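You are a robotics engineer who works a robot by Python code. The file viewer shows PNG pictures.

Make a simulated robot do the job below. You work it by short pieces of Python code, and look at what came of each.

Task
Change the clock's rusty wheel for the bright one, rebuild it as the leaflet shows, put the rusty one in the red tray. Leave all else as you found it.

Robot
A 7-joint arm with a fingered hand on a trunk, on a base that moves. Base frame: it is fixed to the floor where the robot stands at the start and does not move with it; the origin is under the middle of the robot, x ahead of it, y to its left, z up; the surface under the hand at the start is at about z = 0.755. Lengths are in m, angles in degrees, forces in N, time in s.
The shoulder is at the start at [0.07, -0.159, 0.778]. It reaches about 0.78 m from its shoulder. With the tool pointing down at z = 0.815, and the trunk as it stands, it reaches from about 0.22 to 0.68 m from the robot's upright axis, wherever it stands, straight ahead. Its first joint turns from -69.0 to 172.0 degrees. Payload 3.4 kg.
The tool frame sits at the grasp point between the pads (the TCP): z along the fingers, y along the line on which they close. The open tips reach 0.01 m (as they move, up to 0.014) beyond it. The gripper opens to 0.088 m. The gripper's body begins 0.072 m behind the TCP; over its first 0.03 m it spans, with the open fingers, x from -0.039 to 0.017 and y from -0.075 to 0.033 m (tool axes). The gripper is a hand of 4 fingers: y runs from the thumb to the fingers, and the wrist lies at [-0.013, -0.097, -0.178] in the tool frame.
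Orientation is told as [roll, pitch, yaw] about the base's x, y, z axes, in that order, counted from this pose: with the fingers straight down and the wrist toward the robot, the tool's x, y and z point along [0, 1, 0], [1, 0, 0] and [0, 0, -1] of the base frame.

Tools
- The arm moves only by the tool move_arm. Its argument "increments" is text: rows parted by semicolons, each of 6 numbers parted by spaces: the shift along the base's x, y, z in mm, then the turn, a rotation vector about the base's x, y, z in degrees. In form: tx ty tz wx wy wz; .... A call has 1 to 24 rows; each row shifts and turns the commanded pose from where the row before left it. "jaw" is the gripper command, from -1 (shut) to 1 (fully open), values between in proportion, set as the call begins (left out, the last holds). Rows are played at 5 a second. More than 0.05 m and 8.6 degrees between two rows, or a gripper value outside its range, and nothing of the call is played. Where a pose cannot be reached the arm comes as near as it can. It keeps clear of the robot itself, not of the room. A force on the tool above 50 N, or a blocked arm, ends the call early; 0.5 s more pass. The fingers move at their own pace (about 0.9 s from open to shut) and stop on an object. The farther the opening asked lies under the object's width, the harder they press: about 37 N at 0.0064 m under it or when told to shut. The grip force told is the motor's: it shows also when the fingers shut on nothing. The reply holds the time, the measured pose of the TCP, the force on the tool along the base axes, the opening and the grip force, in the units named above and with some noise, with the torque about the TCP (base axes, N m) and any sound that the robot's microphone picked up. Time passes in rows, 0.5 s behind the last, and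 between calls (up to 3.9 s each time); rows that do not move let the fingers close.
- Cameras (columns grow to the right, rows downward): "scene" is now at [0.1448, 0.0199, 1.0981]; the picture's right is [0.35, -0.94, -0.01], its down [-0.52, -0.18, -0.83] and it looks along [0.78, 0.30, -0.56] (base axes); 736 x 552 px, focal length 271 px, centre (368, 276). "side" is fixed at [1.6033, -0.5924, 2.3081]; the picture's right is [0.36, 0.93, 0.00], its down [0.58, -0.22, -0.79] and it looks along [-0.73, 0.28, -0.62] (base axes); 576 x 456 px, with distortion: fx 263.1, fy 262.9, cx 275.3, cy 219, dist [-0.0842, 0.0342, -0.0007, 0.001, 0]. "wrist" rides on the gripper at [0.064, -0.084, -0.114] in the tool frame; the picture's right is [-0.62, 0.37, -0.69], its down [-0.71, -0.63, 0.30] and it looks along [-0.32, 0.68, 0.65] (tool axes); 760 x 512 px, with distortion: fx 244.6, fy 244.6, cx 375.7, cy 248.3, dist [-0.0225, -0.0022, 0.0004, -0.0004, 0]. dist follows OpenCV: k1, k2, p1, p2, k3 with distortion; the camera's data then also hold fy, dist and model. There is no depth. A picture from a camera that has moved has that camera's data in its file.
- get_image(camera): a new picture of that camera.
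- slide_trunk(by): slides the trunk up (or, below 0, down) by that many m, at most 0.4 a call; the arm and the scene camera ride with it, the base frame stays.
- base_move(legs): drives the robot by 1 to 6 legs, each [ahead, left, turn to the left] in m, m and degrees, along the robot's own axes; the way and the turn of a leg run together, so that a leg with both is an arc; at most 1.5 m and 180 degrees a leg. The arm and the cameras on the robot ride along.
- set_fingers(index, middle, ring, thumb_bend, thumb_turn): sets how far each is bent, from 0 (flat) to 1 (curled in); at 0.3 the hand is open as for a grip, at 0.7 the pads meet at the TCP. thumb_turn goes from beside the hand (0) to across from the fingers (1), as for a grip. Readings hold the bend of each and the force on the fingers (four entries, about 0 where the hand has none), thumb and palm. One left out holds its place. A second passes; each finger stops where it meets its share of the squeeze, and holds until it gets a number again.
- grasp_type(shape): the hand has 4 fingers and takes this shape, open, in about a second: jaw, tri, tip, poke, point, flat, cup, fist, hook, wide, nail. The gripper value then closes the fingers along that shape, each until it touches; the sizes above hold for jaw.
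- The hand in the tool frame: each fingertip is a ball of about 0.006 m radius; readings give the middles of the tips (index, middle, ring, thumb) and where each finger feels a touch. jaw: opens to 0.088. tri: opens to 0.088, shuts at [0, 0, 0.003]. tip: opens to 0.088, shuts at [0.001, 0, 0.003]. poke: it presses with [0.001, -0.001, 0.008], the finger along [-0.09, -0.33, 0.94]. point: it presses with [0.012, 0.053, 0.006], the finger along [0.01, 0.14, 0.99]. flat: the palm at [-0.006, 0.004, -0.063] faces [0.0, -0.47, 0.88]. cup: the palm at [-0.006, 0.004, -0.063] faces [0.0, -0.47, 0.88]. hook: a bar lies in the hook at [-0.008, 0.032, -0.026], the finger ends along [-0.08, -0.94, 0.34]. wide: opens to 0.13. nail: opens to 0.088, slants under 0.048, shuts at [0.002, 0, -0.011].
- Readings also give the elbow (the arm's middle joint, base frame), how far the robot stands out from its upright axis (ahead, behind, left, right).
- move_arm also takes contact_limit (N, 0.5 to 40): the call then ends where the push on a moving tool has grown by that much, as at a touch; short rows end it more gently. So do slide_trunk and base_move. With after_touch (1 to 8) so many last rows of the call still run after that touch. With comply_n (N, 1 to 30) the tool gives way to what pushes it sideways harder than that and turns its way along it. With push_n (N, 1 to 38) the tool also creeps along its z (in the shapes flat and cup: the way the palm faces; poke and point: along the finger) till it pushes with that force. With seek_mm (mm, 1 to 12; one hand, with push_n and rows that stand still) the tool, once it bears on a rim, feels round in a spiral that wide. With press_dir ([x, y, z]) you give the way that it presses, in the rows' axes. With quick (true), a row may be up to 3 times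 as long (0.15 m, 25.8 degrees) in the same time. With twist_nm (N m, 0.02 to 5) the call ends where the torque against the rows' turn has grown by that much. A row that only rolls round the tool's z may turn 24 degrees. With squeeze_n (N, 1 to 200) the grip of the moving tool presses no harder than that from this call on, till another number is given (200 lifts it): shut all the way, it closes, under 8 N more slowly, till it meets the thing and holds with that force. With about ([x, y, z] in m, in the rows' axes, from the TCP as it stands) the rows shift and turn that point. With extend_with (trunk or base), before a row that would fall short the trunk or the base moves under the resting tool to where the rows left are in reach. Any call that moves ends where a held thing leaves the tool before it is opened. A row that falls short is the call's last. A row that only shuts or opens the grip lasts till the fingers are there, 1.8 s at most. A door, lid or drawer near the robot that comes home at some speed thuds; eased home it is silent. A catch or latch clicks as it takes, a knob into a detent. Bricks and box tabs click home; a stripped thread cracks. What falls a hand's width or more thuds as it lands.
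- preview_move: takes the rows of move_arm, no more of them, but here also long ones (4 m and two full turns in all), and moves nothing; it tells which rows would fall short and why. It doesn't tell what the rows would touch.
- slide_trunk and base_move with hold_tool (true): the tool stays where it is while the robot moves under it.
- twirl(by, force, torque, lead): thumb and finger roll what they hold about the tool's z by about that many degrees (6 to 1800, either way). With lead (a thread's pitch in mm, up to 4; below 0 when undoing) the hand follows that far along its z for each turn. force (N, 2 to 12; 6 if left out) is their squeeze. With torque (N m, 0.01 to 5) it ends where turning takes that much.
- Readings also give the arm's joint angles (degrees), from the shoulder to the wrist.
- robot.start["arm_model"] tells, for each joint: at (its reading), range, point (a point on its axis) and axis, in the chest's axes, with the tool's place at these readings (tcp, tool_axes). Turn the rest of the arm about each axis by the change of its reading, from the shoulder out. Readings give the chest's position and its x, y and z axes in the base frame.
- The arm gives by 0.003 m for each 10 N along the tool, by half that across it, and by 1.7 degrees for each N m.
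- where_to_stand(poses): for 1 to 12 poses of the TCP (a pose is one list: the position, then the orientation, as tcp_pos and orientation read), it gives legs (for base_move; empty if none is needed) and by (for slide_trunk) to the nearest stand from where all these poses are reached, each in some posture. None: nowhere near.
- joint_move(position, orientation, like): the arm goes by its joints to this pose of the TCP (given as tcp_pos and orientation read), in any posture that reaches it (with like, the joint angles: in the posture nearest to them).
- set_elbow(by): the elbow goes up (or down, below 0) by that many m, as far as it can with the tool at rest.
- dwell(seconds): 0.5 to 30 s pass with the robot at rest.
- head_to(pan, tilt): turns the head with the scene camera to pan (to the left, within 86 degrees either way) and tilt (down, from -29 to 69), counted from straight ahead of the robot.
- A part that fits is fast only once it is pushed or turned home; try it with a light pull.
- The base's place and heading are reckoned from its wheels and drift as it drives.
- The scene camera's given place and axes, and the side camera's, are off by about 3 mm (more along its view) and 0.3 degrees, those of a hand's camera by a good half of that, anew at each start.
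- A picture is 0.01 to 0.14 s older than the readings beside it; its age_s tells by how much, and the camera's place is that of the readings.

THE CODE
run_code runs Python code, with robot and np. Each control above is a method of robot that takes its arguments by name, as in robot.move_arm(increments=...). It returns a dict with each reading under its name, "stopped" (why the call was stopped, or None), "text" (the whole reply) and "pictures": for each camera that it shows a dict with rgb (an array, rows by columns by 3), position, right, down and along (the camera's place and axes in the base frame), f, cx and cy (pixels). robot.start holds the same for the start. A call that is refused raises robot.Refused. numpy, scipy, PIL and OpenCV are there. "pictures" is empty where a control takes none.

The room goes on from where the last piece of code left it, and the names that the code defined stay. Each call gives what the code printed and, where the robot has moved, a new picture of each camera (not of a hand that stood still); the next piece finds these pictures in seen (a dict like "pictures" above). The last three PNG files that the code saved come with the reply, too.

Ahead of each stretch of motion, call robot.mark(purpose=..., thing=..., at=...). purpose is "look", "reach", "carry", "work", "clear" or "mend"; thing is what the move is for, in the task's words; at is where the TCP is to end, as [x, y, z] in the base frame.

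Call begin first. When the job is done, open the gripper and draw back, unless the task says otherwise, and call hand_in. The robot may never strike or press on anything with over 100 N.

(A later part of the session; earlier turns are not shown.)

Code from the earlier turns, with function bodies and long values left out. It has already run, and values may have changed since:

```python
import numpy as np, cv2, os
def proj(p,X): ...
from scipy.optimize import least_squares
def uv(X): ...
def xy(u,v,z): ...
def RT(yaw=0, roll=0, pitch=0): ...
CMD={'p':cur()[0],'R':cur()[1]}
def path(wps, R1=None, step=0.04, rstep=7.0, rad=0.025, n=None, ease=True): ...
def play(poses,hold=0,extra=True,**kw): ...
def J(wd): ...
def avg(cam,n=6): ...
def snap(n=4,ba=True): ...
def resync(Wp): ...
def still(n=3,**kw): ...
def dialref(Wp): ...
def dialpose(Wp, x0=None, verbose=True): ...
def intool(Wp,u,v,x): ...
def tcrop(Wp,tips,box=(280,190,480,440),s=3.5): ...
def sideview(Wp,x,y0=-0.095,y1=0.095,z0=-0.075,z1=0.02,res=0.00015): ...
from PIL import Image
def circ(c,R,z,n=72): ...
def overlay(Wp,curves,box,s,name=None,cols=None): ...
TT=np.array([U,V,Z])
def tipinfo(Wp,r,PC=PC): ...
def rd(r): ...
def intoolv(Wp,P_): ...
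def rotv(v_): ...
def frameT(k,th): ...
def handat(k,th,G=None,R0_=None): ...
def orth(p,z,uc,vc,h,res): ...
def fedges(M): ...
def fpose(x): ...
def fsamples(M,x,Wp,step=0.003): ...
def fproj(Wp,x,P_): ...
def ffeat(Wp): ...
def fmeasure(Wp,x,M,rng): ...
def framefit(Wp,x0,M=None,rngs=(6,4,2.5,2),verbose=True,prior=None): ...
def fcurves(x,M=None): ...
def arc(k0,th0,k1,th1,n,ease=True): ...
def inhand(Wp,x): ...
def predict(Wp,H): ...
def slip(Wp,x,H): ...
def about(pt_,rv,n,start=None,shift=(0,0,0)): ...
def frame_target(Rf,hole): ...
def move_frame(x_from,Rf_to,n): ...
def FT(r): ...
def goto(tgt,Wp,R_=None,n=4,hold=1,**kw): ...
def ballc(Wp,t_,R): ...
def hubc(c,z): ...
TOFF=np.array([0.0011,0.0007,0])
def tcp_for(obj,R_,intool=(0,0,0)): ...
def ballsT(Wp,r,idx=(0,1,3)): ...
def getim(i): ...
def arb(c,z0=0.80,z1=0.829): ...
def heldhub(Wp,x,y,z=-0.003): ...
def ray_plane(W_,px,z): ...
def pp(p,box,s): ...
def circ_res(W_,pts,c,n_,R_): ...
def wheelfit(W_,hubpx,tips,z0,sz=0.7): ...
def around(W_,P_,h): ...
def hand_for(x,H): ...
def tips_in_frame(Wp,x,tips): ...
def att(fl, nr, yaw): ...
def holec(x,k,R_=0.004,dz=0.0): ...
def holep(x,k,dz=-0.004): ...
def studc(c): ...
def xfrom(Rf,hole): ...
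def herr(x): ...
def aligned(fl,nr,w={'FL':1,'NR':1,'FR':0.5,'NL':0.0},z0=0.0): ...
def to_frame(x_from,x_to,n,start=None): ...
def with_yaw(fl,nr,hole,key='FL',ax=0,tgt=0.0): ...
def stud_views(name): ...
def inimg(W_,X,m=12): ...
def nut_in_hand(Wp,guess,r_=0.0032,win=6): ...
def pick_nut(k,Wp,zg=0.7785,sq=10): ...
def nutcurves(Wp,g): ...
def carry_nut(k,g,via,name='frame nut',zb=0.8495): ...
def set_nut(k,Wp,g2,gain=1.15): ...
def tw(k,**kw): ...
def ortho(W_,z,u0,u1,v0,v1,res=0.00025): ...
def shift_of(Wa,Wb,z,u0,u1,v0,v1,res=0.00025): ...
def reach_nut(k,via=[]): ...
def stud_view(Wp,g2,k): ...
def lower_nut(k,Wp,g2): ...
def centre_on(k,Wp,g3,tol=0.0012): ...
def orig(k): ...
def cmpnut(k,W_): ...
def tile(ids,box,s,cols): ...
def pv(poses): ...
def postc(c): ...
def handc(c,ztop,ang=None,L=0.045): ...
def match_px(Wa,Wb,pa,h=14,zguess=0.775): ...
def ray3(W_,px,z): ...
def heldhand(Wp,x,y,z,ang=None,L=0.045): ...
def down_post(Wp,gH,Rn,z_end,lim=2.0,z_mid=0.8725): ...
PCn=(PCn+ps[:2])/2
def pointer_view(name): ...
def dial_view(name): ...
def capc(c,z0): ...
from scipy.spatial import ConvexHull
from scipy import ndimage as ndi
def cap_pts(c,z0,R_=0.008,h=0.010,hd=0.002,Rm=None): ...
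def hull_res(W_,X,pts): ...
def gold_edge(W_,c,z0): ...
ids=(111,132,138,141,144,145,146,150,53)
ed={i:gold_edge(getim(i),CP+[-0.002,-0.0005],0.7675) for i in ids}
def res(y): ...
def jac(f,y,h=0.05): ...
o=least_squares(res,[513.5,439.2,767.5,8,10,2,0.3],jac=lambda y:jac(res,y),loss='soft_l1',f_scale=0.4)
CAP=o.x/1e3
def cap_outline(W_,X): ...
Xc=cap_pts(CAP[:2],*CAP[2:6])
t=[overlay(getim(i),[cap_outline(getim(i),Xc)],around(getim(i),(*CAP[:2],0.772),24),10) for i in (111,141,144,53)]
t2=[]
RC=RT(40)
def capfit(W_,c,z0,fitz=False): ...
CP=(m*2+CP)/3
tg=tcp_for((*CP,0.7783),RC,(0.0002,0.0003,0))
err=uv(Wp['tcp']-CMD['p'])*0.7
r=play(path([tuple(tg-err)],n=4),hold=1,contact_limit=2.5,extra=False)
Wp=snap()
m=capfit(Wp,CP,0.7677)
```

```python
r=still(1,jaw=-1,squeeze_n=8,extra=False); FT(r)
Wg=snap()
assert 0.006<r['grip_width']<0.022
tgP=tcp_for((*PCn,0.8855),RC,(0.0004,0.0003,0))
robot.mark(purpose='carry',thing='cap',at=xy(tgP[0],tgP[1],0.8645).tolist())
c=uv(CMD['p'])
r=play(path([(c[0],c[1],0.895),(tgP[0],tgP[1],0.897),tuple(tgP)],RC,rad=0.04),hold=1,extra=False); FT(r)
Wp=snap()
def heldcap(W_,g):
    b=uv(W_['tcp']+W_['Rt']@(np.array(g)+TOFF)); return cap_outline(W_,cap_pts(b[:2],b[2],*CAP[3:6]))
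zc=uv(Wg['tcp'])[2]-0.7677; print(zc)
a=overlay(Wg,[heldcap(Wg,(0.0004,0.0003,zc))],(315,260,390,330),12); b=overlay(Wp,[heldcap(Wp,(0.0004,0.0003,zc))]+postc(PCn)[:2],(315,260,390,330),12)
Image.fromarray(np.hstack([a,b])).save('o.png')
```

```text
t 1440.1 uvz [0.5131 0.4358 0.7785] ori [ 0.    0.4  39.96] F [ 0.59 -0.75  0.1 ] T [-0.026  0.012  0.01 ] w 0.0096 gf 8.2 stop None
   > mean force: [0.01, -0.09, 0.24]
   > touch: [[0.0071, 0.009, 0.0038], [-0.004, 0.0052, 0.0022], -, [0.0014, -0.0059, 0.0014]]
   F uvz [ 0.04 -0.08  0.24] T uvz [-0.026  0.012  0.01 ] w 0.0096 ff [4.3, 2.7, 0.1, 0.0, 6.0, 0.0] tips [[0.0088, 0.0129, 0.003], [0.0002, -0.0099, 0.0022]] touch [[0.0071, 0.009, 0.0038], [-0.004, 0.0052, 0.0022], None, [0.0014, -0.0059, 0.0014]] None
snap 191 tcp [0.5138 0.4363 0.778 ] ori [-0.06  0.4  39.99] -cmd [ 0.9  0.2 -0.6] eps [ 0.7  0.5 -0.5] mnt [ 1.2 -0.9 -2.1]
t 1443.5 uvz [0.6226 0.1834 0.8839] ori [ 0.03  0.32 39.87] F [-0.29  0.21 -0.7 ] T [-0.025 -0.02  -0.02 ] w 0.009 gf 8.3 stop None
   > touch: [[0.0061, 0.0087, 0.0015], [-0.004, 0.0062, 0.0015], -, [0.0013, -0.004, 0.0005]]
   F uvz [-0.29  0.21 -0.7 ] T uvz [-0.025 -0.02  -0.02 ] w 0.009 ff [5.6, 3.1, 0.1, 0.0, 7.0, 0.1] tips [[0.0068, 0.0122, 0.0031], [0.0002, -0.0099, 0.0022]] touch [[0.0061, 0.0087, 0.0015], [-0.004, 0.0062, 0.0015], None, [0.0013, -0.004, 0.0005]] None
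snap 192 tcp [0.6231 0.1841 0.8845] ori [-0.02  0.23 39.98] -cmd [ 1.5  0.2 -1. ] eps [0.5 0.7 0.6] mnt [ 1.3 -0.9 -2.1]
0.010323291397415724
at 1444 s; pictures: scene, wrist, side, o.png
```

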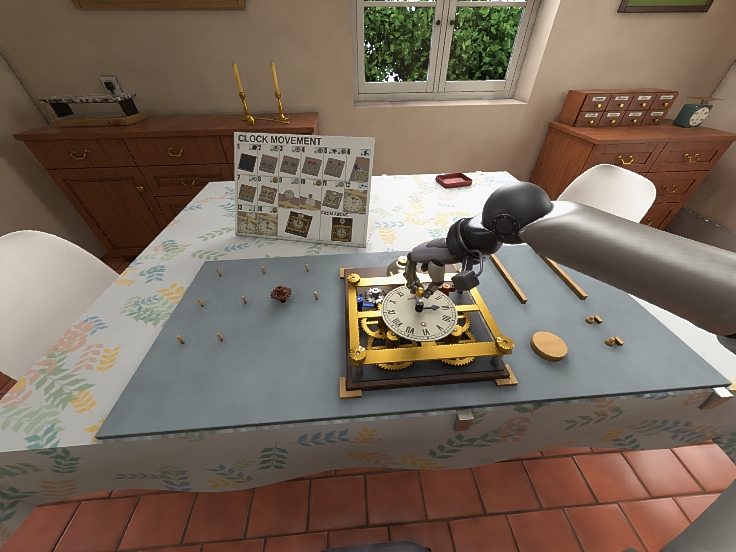

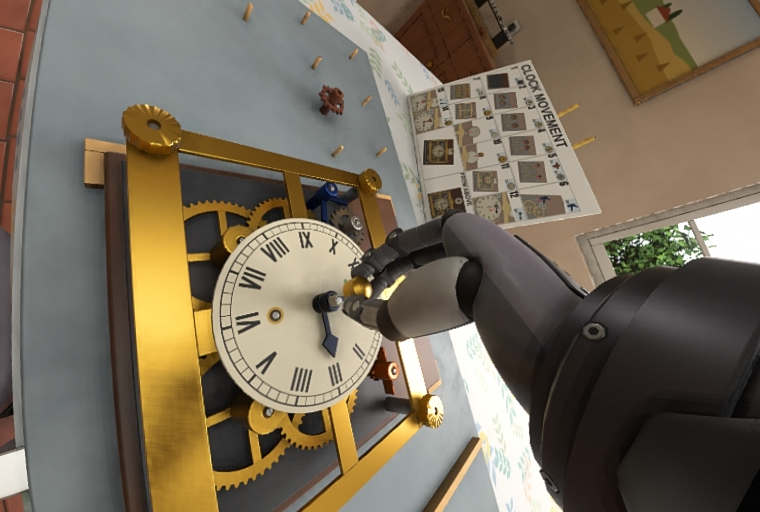

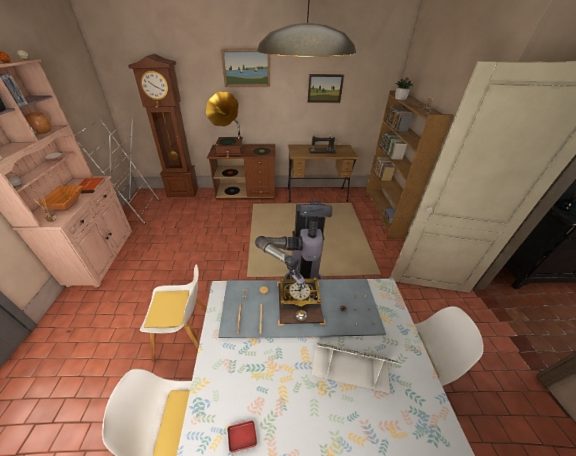

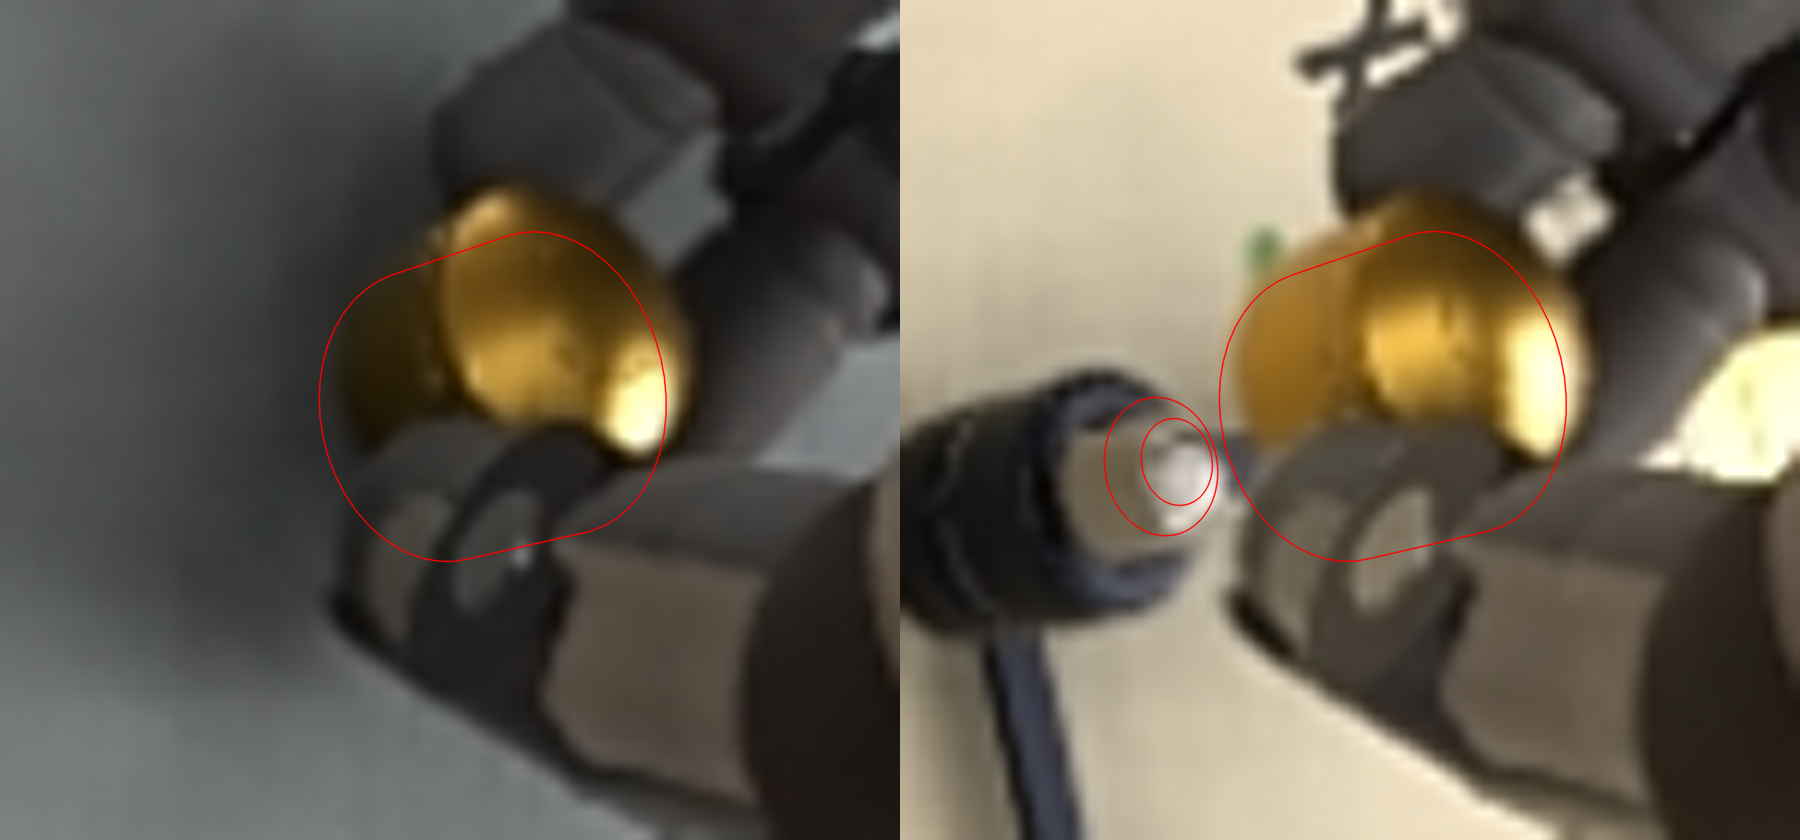

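```python
pts=np.array([pp((x-900,y),(315,260),12) for x,y in [(1237,370),(1245,315),(1275,268),(1330,232),(1385,203),(1425,190),(1470,197),(1520,228),(1560,275),(1587,340),(1590,390),(1578,435),(1245,415),(1262,448)]])
ptsg=np.array([pp((x,y),(315,260),12) for x,y in [(338,375),(347,315),(378,265),(430,228),(480,195),(520,185),(565,195),(620,228),(660,275),(688,340),(691,390),(680,435),(346,415),(362,448)]])
def capfit_held(W_,pts,zc,free=False):
    def f(y):
        b=uv(W_['tcp']+W_['Rt']@(np.array([y[0]/1e3,y[1]/1e3,zc+(y[2]/1e3 if free else 0)])+TOFF))
        Rm=rotv([y[3],y[4],0]) if free else None
        e=hull_res(W_,cap_pts(b[:2],b[2],*CAP[3:6],Rm=Rm),pts)
        return np.r_[e,y[2]*0.3,y[3]*0.05,y[4]*0.05] if free else e
    o=least_squares(f,[0,2.,0,0,0] if free else [0,2.],jac=lambda y:jac(f,y)); print(np.round(o.x,2),np.round(o.fun,1)); return o.x
capfit_held(Wg,ptsg,zc); y2=capfit_held(Wp,pts,zc); y5=capfit_held(Wp,pts,zc,True)
ps=uv(ray3(Wp,pp((281,471),(315,260),12),0.861)); print('post seen',ps,PCn)
gC=np.array([y2[0]/1e3,y2[1]/1e3,zc])+TOFF; print('cap bottom',uv(Wp['tcp']+Wp['Rt']@gC))
overlay(Wp,[heldcap(Wp,gC-TOFF)]+postc(ps)[:2],(315,260,390,330),12,'o.png')
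```

```text
[0.6  3.22] [ 0.3 -0.1 -0.5  0.   1.2  0.9 -0.3 -0.7 -0.3  0.5  0.8  1.   0.4  0.3]
[0.5  3.04] [ 0.4  0.1 -0.3 -0.   0.7  0.6 -0.1 -0.5 -0.1  0.4  0.7  0.7  0.4  0.1]
[ 0.82  1.39 -1.61 -6.53 -0.12] [ 0.1  0.   0.1  0.4  0.3  0.  -0.2 -0.3 -0.1  0.2  0.4  0.4  0.1 -0.1 -0.5 -0.3 -0. ]
post seen [0.6216 0.1851 0.861 ] [0.6214 0.1857]
cap bottom [0.6249 0.1877 0.8741]
at 1444 s; pictures: o.png
```

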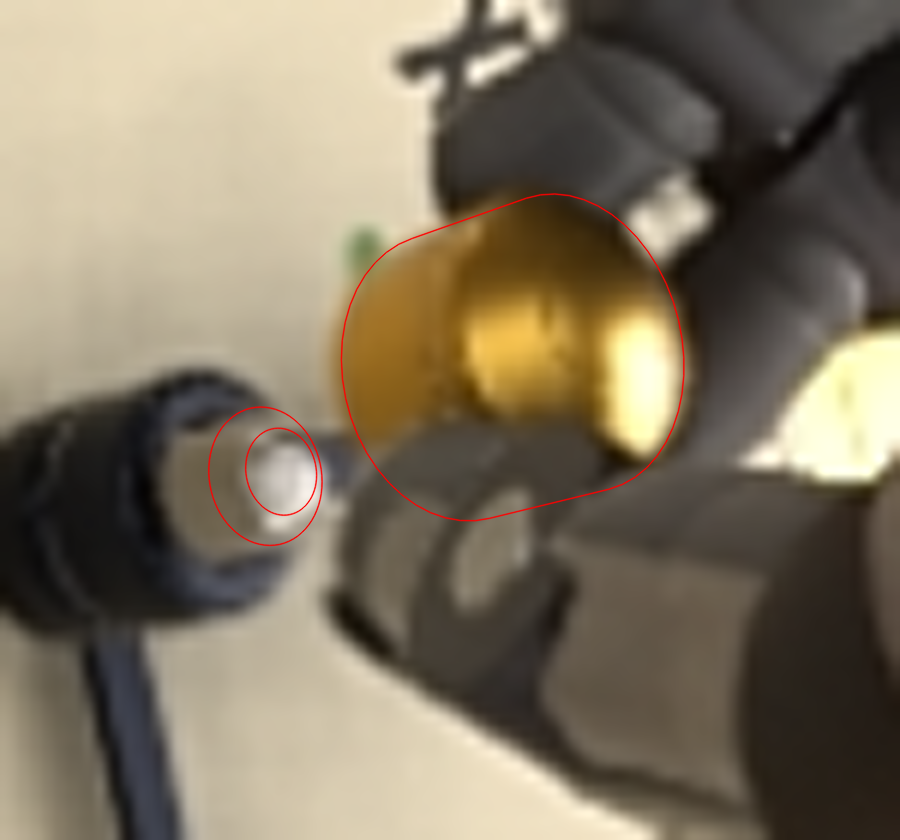

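```python
W8=avg('wrist',16)
def enh(rgb,box,s,gam=0.75):
    x0,y0,x1,y1=box; im=cv2.resize(rgb[y0:y1,x0:x1].astype(np.float32),None,fx=s,fy=s,interpolation=cv2.INTER_LANCZOS4)
    return (255*np.clip(im/255,0,1)**gam).astype(np.uint8)
box=(337,270,379,312)
a=enh(getim(190)['rgb'],box,15,0.6);b=enh(Wg['rgb'],box,15,0.6);c_=enh(W8['rgb'],box,15,0.9)
def drawc(im,W_,X,col=(255,0,0)):
    q=(np.array(proj(W_,X)).reshape(-1,2)-box[:2]+0.5)*15-0.5
    for p in q: cv2.circle(im,(int(round(p[0])),int(round(p[1]))),1,col,-1)
drawc(a,getim(190),circ((0.5129,0.4388),0.008,0.7677+0.0099,36))
S=avg('scene',12); d=enh(S['rgb'],(405,275,435,305),21,0.8)
Image.fromarray(np.vstack([np.hstack([a,b]),np.hstack([c_,d])])).save('o.png')
```

```text
at 1444 s; pictures: o.png
```

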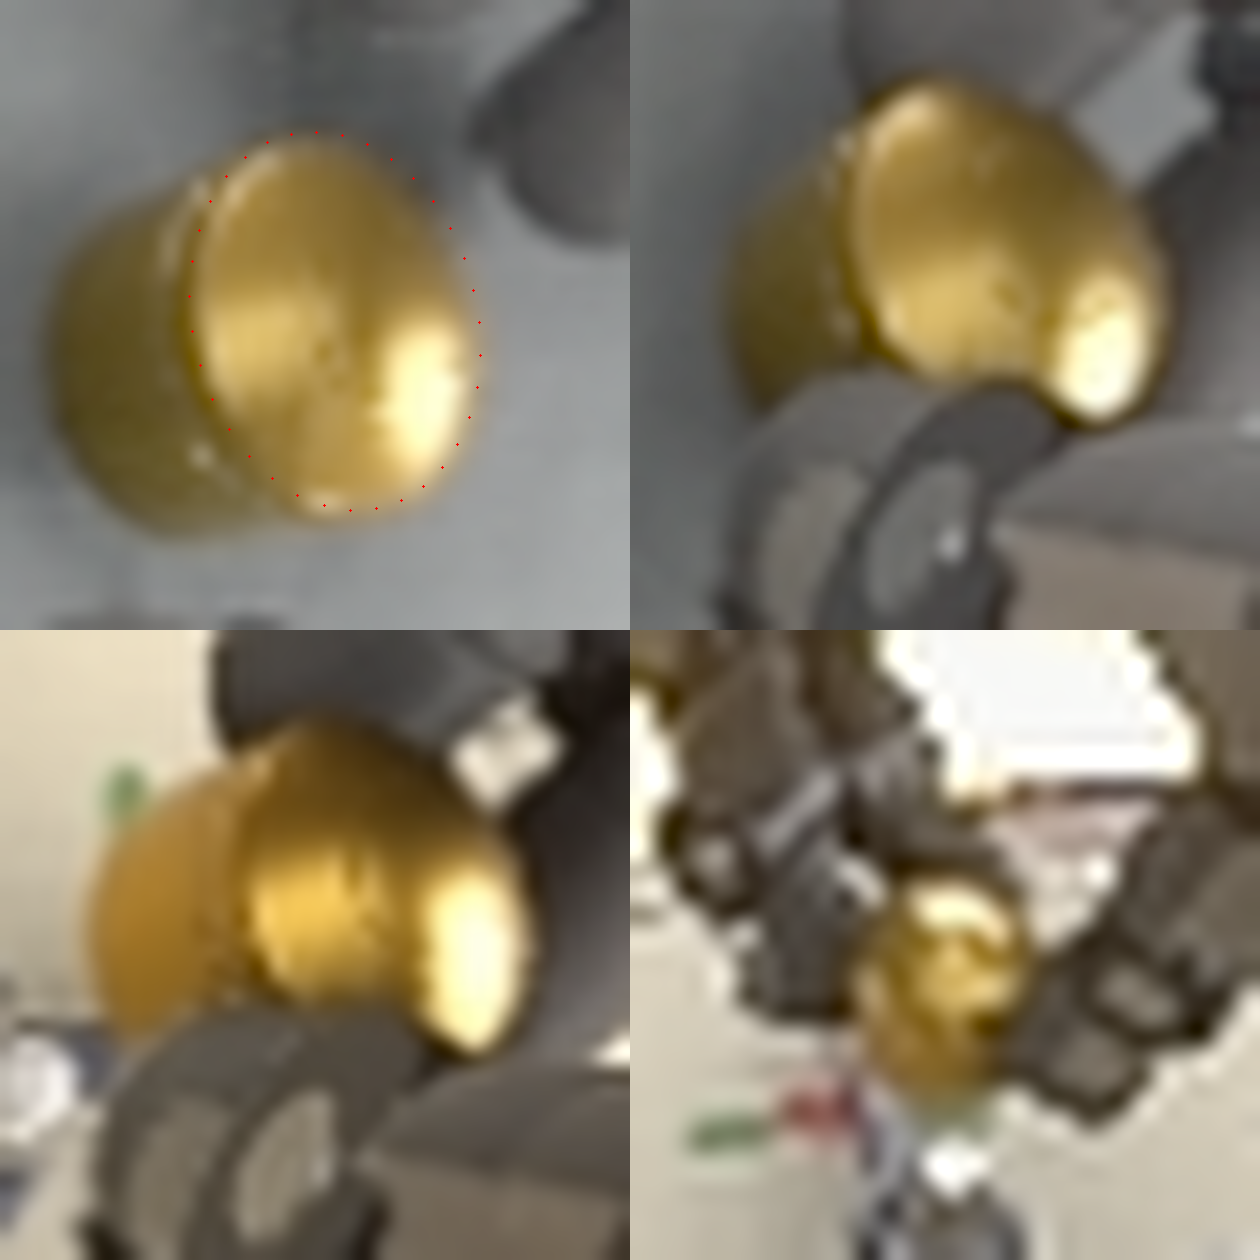

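```python
def cap5(W_,sil,rim,x0):
    a=np.linspace(0,2*np.pi,720)
    def f(y):
        Rm=rotv([y[3],y[4],0]); b=y[:3]/1e3
        e=hull_res(W_,cap_pts(b[:2],b[2],*CAP[3:6],Rm=Rm),sil)
        X=((np.c_[0.0079*np.cos(a),0.0079*np.sin(a),np.full(720,0.0101)])@Rm.T+b)@TT
        e2=hull_res(W_,X,rim)
        top=b+Rm@np.array([0,0,0.008])
        return np.r_[e,e2,(top[2]-(uv(W_['tcp'])[2]-0.0020))*1e3*0.5,y[4]*0.02]
    o=least_squares(f,x0,jac=lambda y:jac(f,y)); print(np.round(o.x,2),np.round(o.fun,1)); return o.x
P15=lambda L,ox,oy: np.array([pp((x-ox,y-oy),box,15) for x,y in L])
silg=P15([(724,320),(735,245),(770,195),(820,150),(870,105),(930,76),(990,82),(1060,115),(1120,170),(1160,240),(1170,310),(1150,385),(738,385)],630,0)
rimg=P15([(862,150),(850,215),(856,280),(880,340)],630,0)
yg=cap5(Wg,silg,rimg,np.r_[uv(Wg['tcp'])*1e3+[1,2,-10],-5,0]); print('rel tcp',np.round(yg[:3]-uv(Wg['tcp'])*1e3,1))
sil=P15([(87,940),(100,870),(135,820),(190,785),(250,752),(320,715),(375,727),(440,760),(495,820),(528,900),(533,960),(512,1030),(103,1015)],0,630)
rim=P15([(252,790),(237,850),(240,915),(262,980)],0,630)
yc=cap5(Wp,sil,rim,np.r_[uv(Wp['tcp'])*1e3+[1,2,-10],-5,0]); print('rel tcp',np.round(yc[:3]-uv(Wp['tcp'])*1e3,1))
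```

```text
[514.83 439.01 769.37 -10.26  -5.32] [ 0.1  0.  -0.   0.3  0.7  0.4 -0.2 -0.4 -0.1  0.3  0.5  0.7  0.3 -0.2 -0.3  0.   0.3  0.6 -0.1]
rel tcp [ 1.   2.7 -8.6]
[623.67 187.04 875.48  -4.84  -1.11] [ 0.3  0.2 -0.   0.   0.2  0.5 -0.3 -0.2  0.1  0.3  0.4  0.3  0.3 -0.2 -0.2 -0.   0.1  0.5 -0. ]
rel tcp [ 0.6  2.9 -9. ]
at 1444 s; pictures: none, as the robot has not moved
```

```python
PCn=np.array([0.6215,0.1853])
gC=Wp['Rt'].T@(xy(*(yc[:3]/1e3))-Wp['tcp']); RcT=Wp['Rt'].T@TT.T@rotv([yc[3],yc[4],0])
b=yc[:3]/1e3; off=uv(CMD['p']-Wp['tcp'])
sh=np.r_[(PCn-b[:2])*0.9,0.8645-b[2]]
P=about(tuple(b+off),(5.0,1.5,0),4,shift=tuple(sh))
r=play(P,hold=1,extra=False); FT(r)
Wp=snap(n=12)
def cap_now(W_):
    b=uv(W_['tcp']+W_['Rt']@gC); Rm=TT@W_['Rt']@RcT; return b,Rm
b,Rm=cap_now(Wp); print('cap mouth',b,'off post',np.round((b[:2]-PCn)*1e3,1),'axis',np.round(Rm[:,2],3))
def cap_view(name):
    b,Rm=cap_now(Wp); a_=np.linspace(0,2*np.pi,60)
    rimc=((np.c_[0.0079*np.cos(a_),0.0079*np.sin(a_),np.full(60,0.0101)])@Rm.T+b)@TT
    x=overlay(Wp,[cap_outline(Wp,cap_pts(b[:2],b[2],*CAP[3:6],Rm=Rm)),rimc]+postc(PCn)[:2],(315,260,390,330),12)
    Image.fromarray(np.hstack([x,overlay(Wp,[],(315,260,390,330),12)])).save(name)
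cap_view('o.png')
```

```text
t 1444.7 uvz [0.6207 0.1806 0.8726] ori [ 4.58 -2.13 39.92] F [ 0.22 -1.2  -0.4 ] T [-0.02   0.025  0.01 ] w 0.009 gf 8.4 stop None
   > touch: [[0.0058, 0.009, 0.0019], [-0.0039, 0.0061, 0.0028], -, [0.001, -0.0055, 0.0004]]
   F uvz [ 0.22 -1.2  -0.4 ] T uvz [-0.02   0.025  0.01 ] w 0.009 ff [5.7, 2.9, 0.0, 0.0, 7.0, 0.0] tips [[0.0068, 0.0122, 0.0031], [0.0002, -0.0099, 0.0022]] touch [[0.0058, 0.009, 0.0019], [-0.0039, 0.0061, 0.0028], None, [0.001, -0.0055, 0.0004]] None
snap 193 tcp [0.6211 0.1813 0.8733] ori [ 4.39 -1.96 39.85] -cmd [ 1.2 -0.3 -1. ] eps [0.5 0.7 0.7] mnt [ 1.2 -0.9 -2.1]
cap mouth [0.6215 0.1849 0.8645] off post [ 0.  -0.4] axis [0.001 0.001 1.   ]
at 1445 s; pictures: scene, wrist, side, o.png
```

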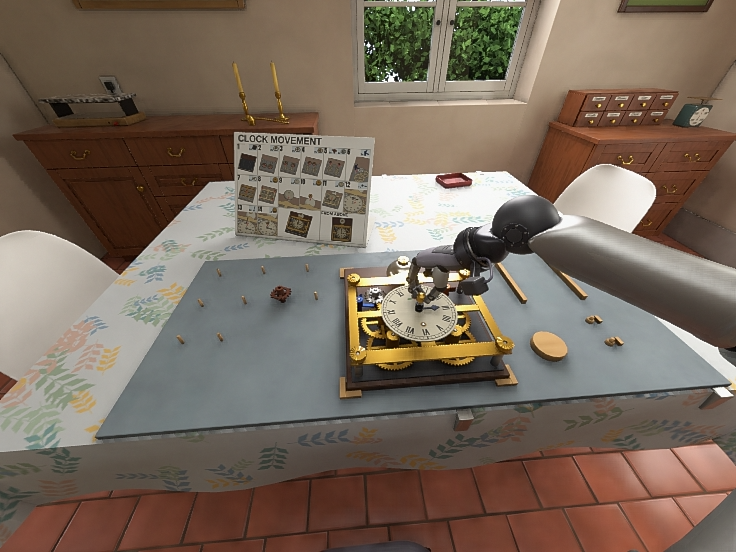

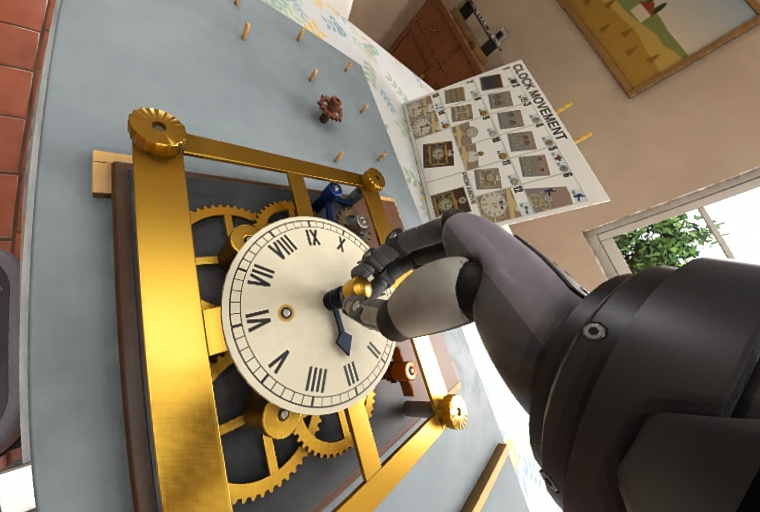

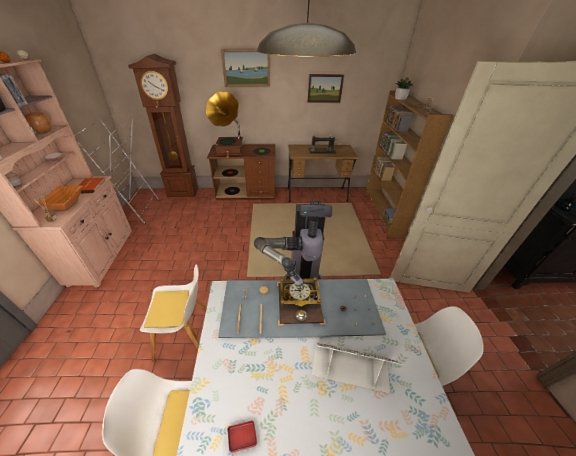

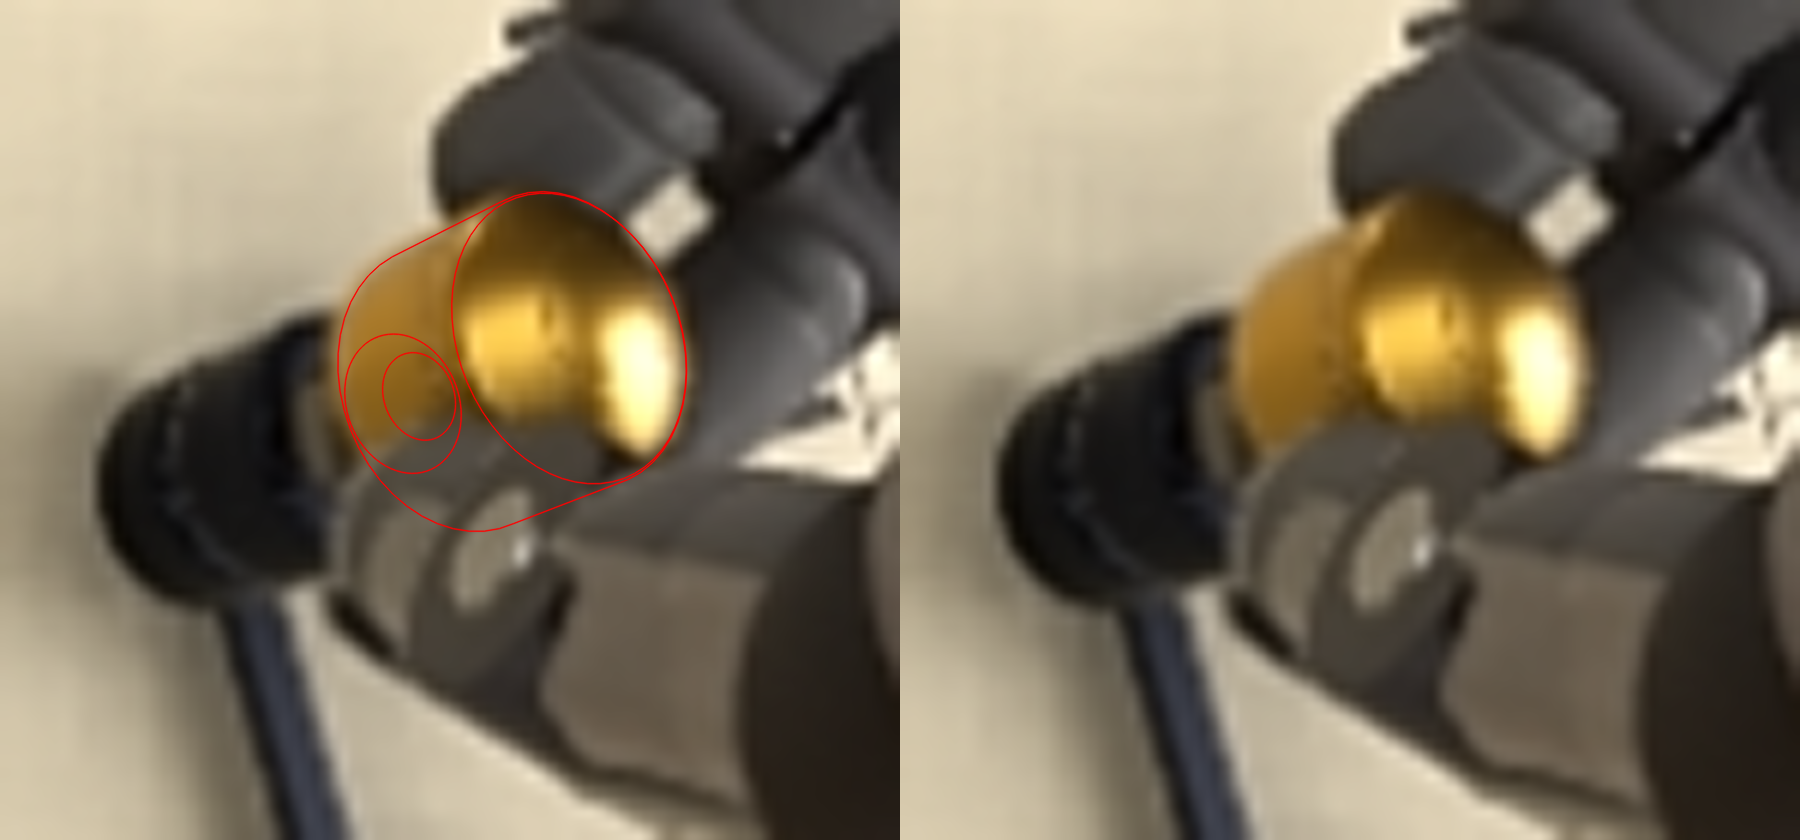

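```python
c=uv(CMD['p'])
P=[(xy(c[0],c[1]+0.0003,c[2]-d),CMD['R']) for d in (0.0012,0.0025,0.0038,0.005,0.0062,0.0074,0.0086,0.0098,0.011,0.012)]
r=play(P,hold=1,contact_limit=3.5,extra=False); FT(r)
Wp=snap(n=8); b,Rm=cap_now(Wp); print('cap mouth',b,'off post',np.round((b[:2]-PCn)*1e3,1))
cap_view('o.png')
```

```text
t 1447.1 uvz [0.6213 0.1804 0.8639] ori [ 4.56 -2.29 39.77] F [1.04 0.06 2.3 ] T [-0.016  0.015 -0.02 ] w 0.0096 gf 8.3 stop None
   > touch: [[0.0054, 0.0086, 0.0023], [-0.0051, 0.0048, 0.0017], -, [-0.0007, -0.0058, 0.0005]]
   F uvz [1.04 0.06 2.3 ] T uvz [-0.016  0.015 -0.02 ] w 0.0096 ff [5.6, 2.4, 0.0, 0.0, 6.5, 0.1] tips [[0.0068, 0.0122, 0.0031], [-0.0013, -0.0087, 0.0019]] touch [[0.0054, 0.0086, 0.0023], [-0.0051, 0.0048, 0.0017], None, [-0.0007, -0.0058, 0.0005]] None
snap 194 tcp [0.6208 0.1812 0.8633] ori [ 4.57 -2.27 39.84] -cmd [ 1.  -0.7  1.1] eps [-0.5  0.8 -0.6] mnt [ 1.2 -0.9 -2. ]
cap mouth [0.6213 0.1849 0.8546] off post [-0.2 -0.4]
at 1447 s; pictures: scene, wrist, side, o.png
```

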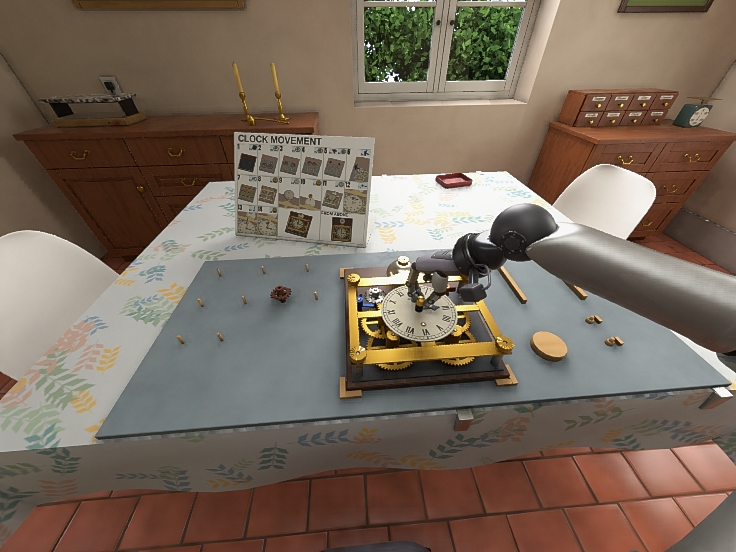

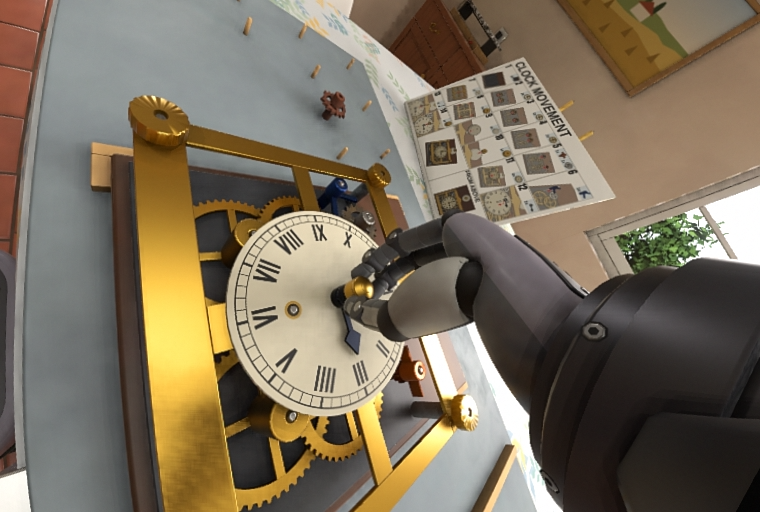

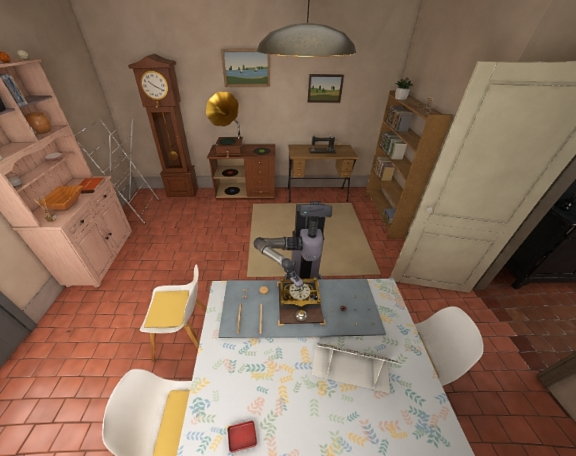

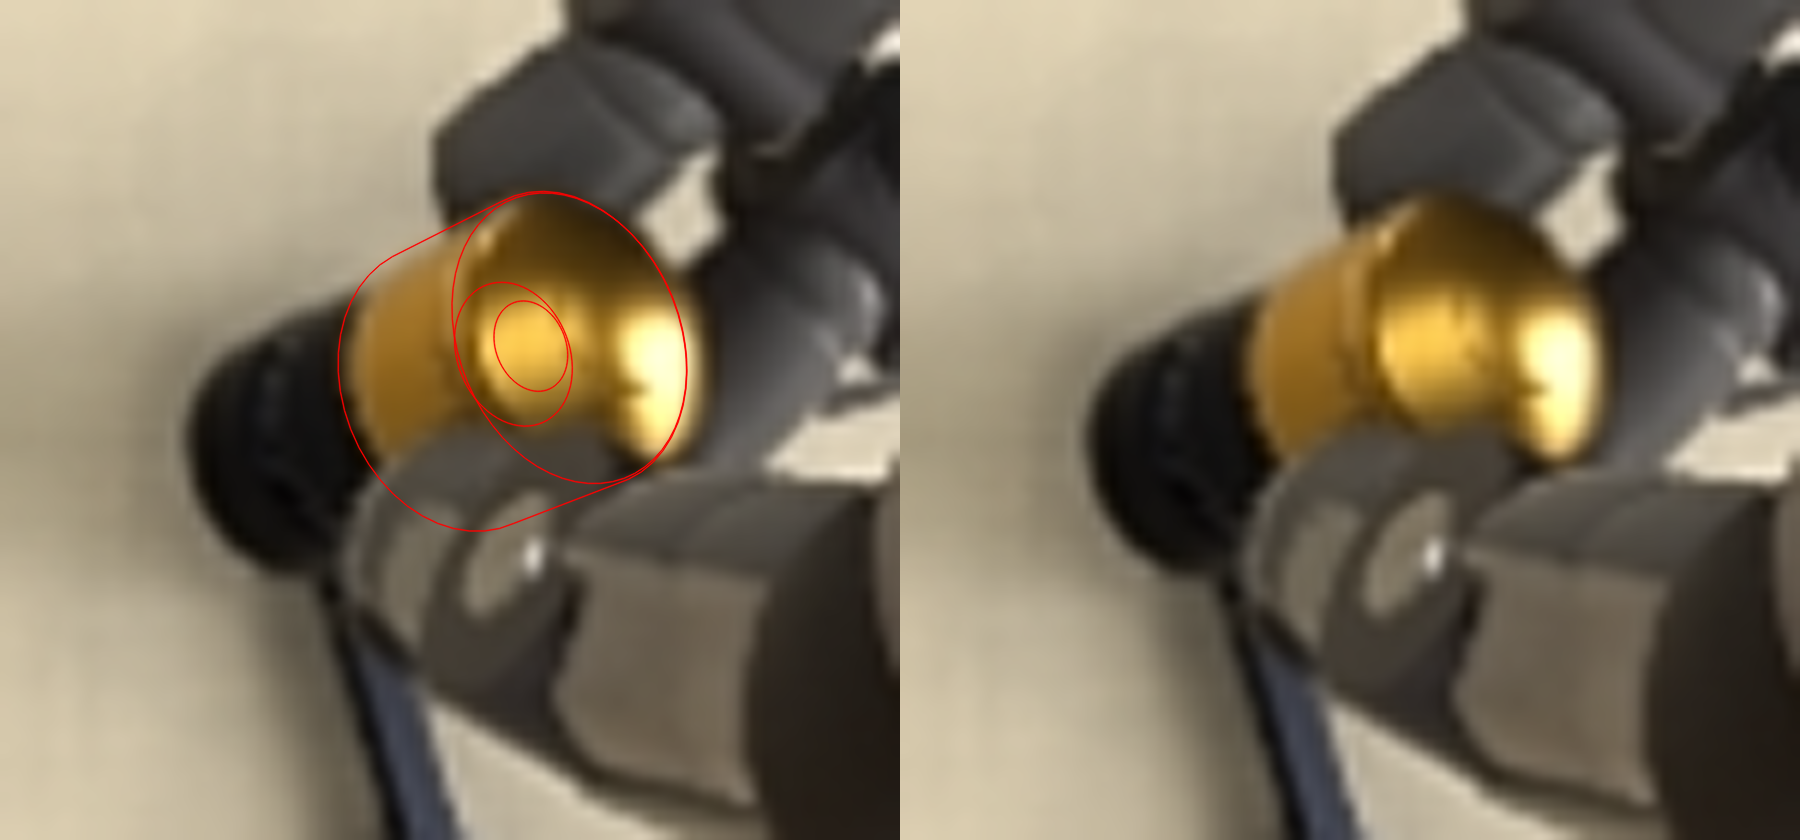

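```python
robot.mark(purpose='work',thing='cap',at=xy(0.6208,0.1812,0.862).tolist())
c=uv(CMD['p'])
P=[(xy(c[0]+0.0003,c[1],c[2]-d),CMD['R']) for d in (0.0,0.0,0.0008,0.0016,0.0024,0.0032,0.004)]
r=play(P,hold=3,jaw=-1,squeeze_n=18,contact_limit=10,extra=False); FT(r)
Wp=snap(n=8); b,Rm=cap_now(Wp); print('cap mouth if no slip',b)
def seat_view(name,z0=0.854):
    x=overlay(Wp,[cap_outline(Wp,cap_pts(PCn,z0,*CAP[3:6]))]+handc(PCn,0.8453)[2:],around(Wp,(*PCn,0.853),37),12)
    Image.fromarray(np.hstack([x,overlay(Wp,[],around(Wp,(*PCn,0.853),37),12)])).save(name)
seat_view('o.png')
```

```text
t 1449.5 uvz [0.623  0.1751 0.8617] ori [ 4.6  -2.34 39.75] F [-0.82 -4.23  1.8 ] T [0.26  0.104 0.06 ] w 0.0062 gf 17.7 stop stopped in row 10: the force on the tool changed by as much as was asked; the commanded pose now lies on the row's line, as far along as the tool got
   > mean force: [-0.83, -4.55, 5.79]
   > touch: [[0.0078, 0.0118, 0.0031], [-0.0004, 0.0095, -0.006], -, [0.0022, 0.001, -0.0003]]
   > stopped in row 10: the force on the tool changed by as much as was asked; the commanded pose now lies on the row's line, as far along as the tool got
   F uvz [ 0.76 -4.56  5.79] T uvz [0.26  0.104 0.06 ] w 0.0062 ff [4.9, 0.5, 0.0, 0.0, 6.2, 0.0] tips [[0.0081, 0.0127, 0.0027], [0.0021, -0.001, 0.0001]] touch [[0.0078, 0.0118, 0.0031], [-0.0004, 0.0095, -0.006], None, [0.0022, 0.001, -0.0003]] stopped in row 10: the force on the tool changed by as much as was asked; the commanded pose now lies on the row's line, as far along as the tool got
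snap 195 tcp [0.622  0.1815 0.8613] ori [ 4.64 -2.33 40.03] -cmd [-0.3  4.3 -1.5] eps [ 0.4 -1.5  0.4] mnt [ 1.2 -0.9 -2. ]
cap mouth if no slip [0.6224 0.1853 0.8526]
at 1451 s; pictures: scene, wrist, side, o.png
```

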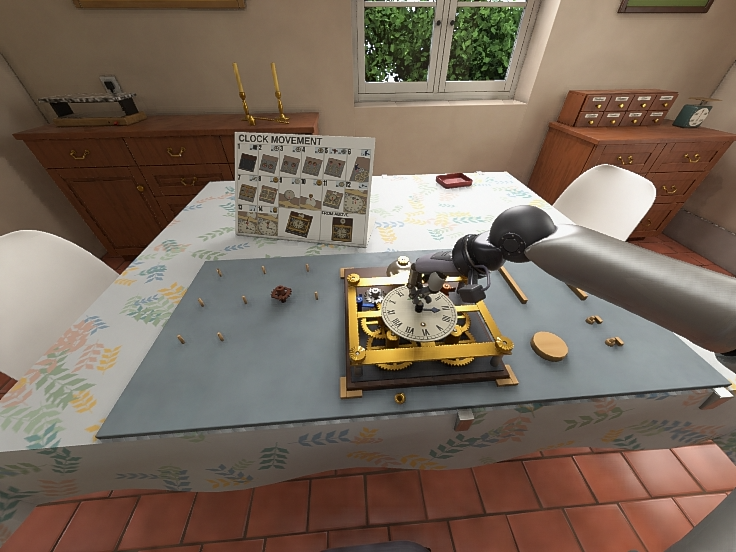

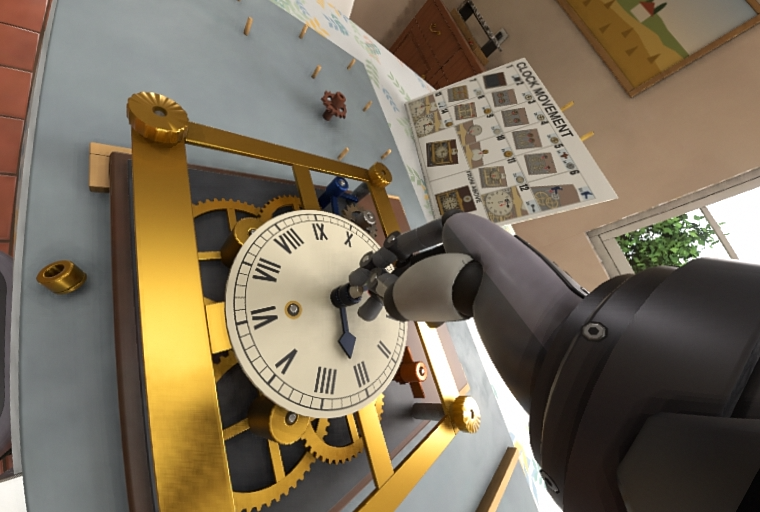

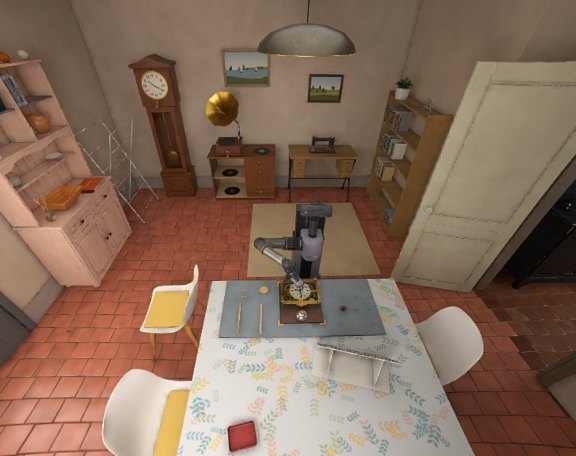

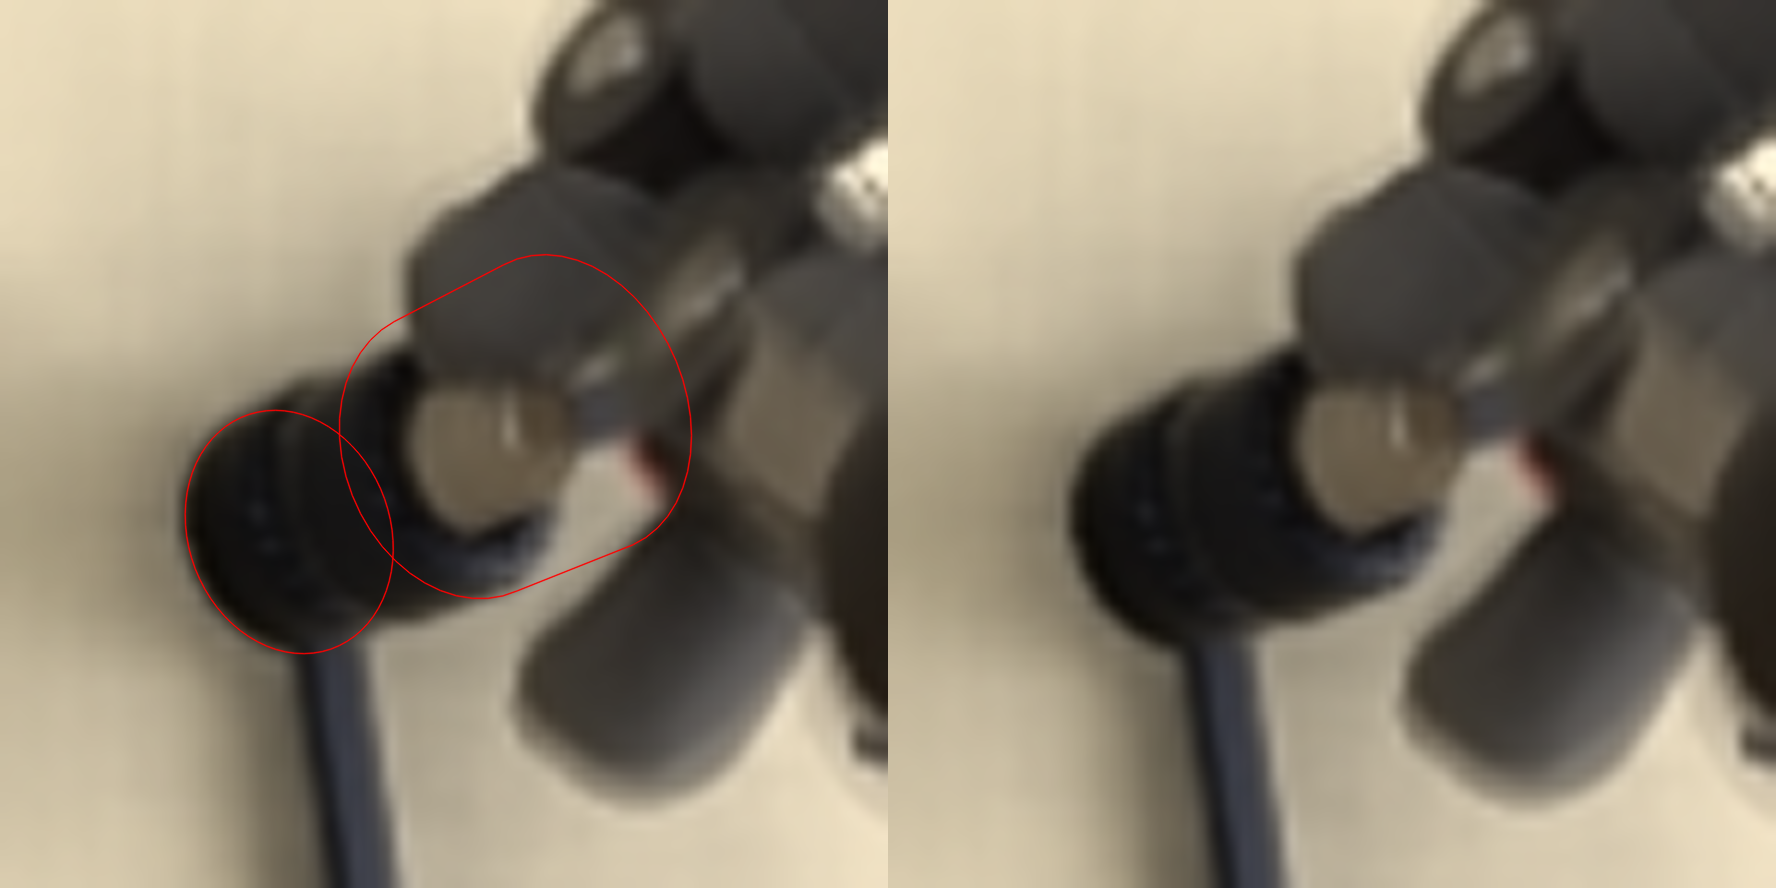

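```python
robot.mark(purpose='mend',thing='cap',at=xy(0.61,0.19,0.90).tolist())
resync(Wp); c=uv(CMD['p'])
r=play([(xy(c[0],c[1],c[2]+d),CMD['R']) for d in (0.001,0.004,0.010,0.020)],squeeze_n=2)
r=play(path([(c[0],c[1],0.895)],RT(40),n=3),hold=2,jaw=J(0.034))
Wp=snap(n=10)
dial_view('o.png')
S=avg('scene',12)
a=overlay(Wp,[],(50,240,150,340),9); b=overlay(S,[],(380,378,420,418),22)
Image.fromarray(np.hstack([a,cv2.resize(b,(900,900))])).save('o2.png')
```

```text
t 1452.7 uvz [0.6207 0.1807 0.8802] ori [ 4.61 -2.16 39.84] F [ 0.76 -0.05  0.9 ] T [ 0.001 -0.032 -0.01 ] w 0.0 gf 2.6 stop None
   cmd [0.622  0.1815 0.8813] tips [[0.0064, 0.0057, 0.0033], [-0.0075, -0.0053, 0.0004], [-0.0206, -0.0052, -0.0513], [0.002, 0.0075, -0.001]] ff [0.1, 0.0, 0.1, 0.0, 0.1, 0.1] q [142.9, 62.1, 56.4, 110.9, -62.3, -56.7, 4.8]
t 1453.8 uvz [0.6214 0.1803 0.8944] ori [-0.16 -0.17 39.79] F [-0.28 -0.1   0.6 ] T [-0.015 -0.048  0.01 ] w 0.0332 gf 0.1 stop None
   cmd [0.622  0.1815 0.895 ] tips [[0.0078, 0.0237, 0.003], [-0.0084, 0.0225, 0.004], [-0.0211, -0.0066, -0.0469], [0.0001, -0.0229, 0.0014]] ff [0.0, 0.0, 0.1, 0.0, 0.0, 0.0] q [145.5, 59.2, 56.4, 110.1, -64.2, -59.6, 5.9]
   > mean force: [-0.12, -0.09, -0.32]
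snap 196 tcp [0.6215 0.1785 0.894 ] ori [-0.02 -0.17 39.98] -cmd [-0.5 -3.  -1. ] eps [ 0.1 -1.7 -0.4] mnt [ 1.2 -1.  -2. ]
at 1454 s; pictures: scene, wrist, side, o.png, o2.png
```

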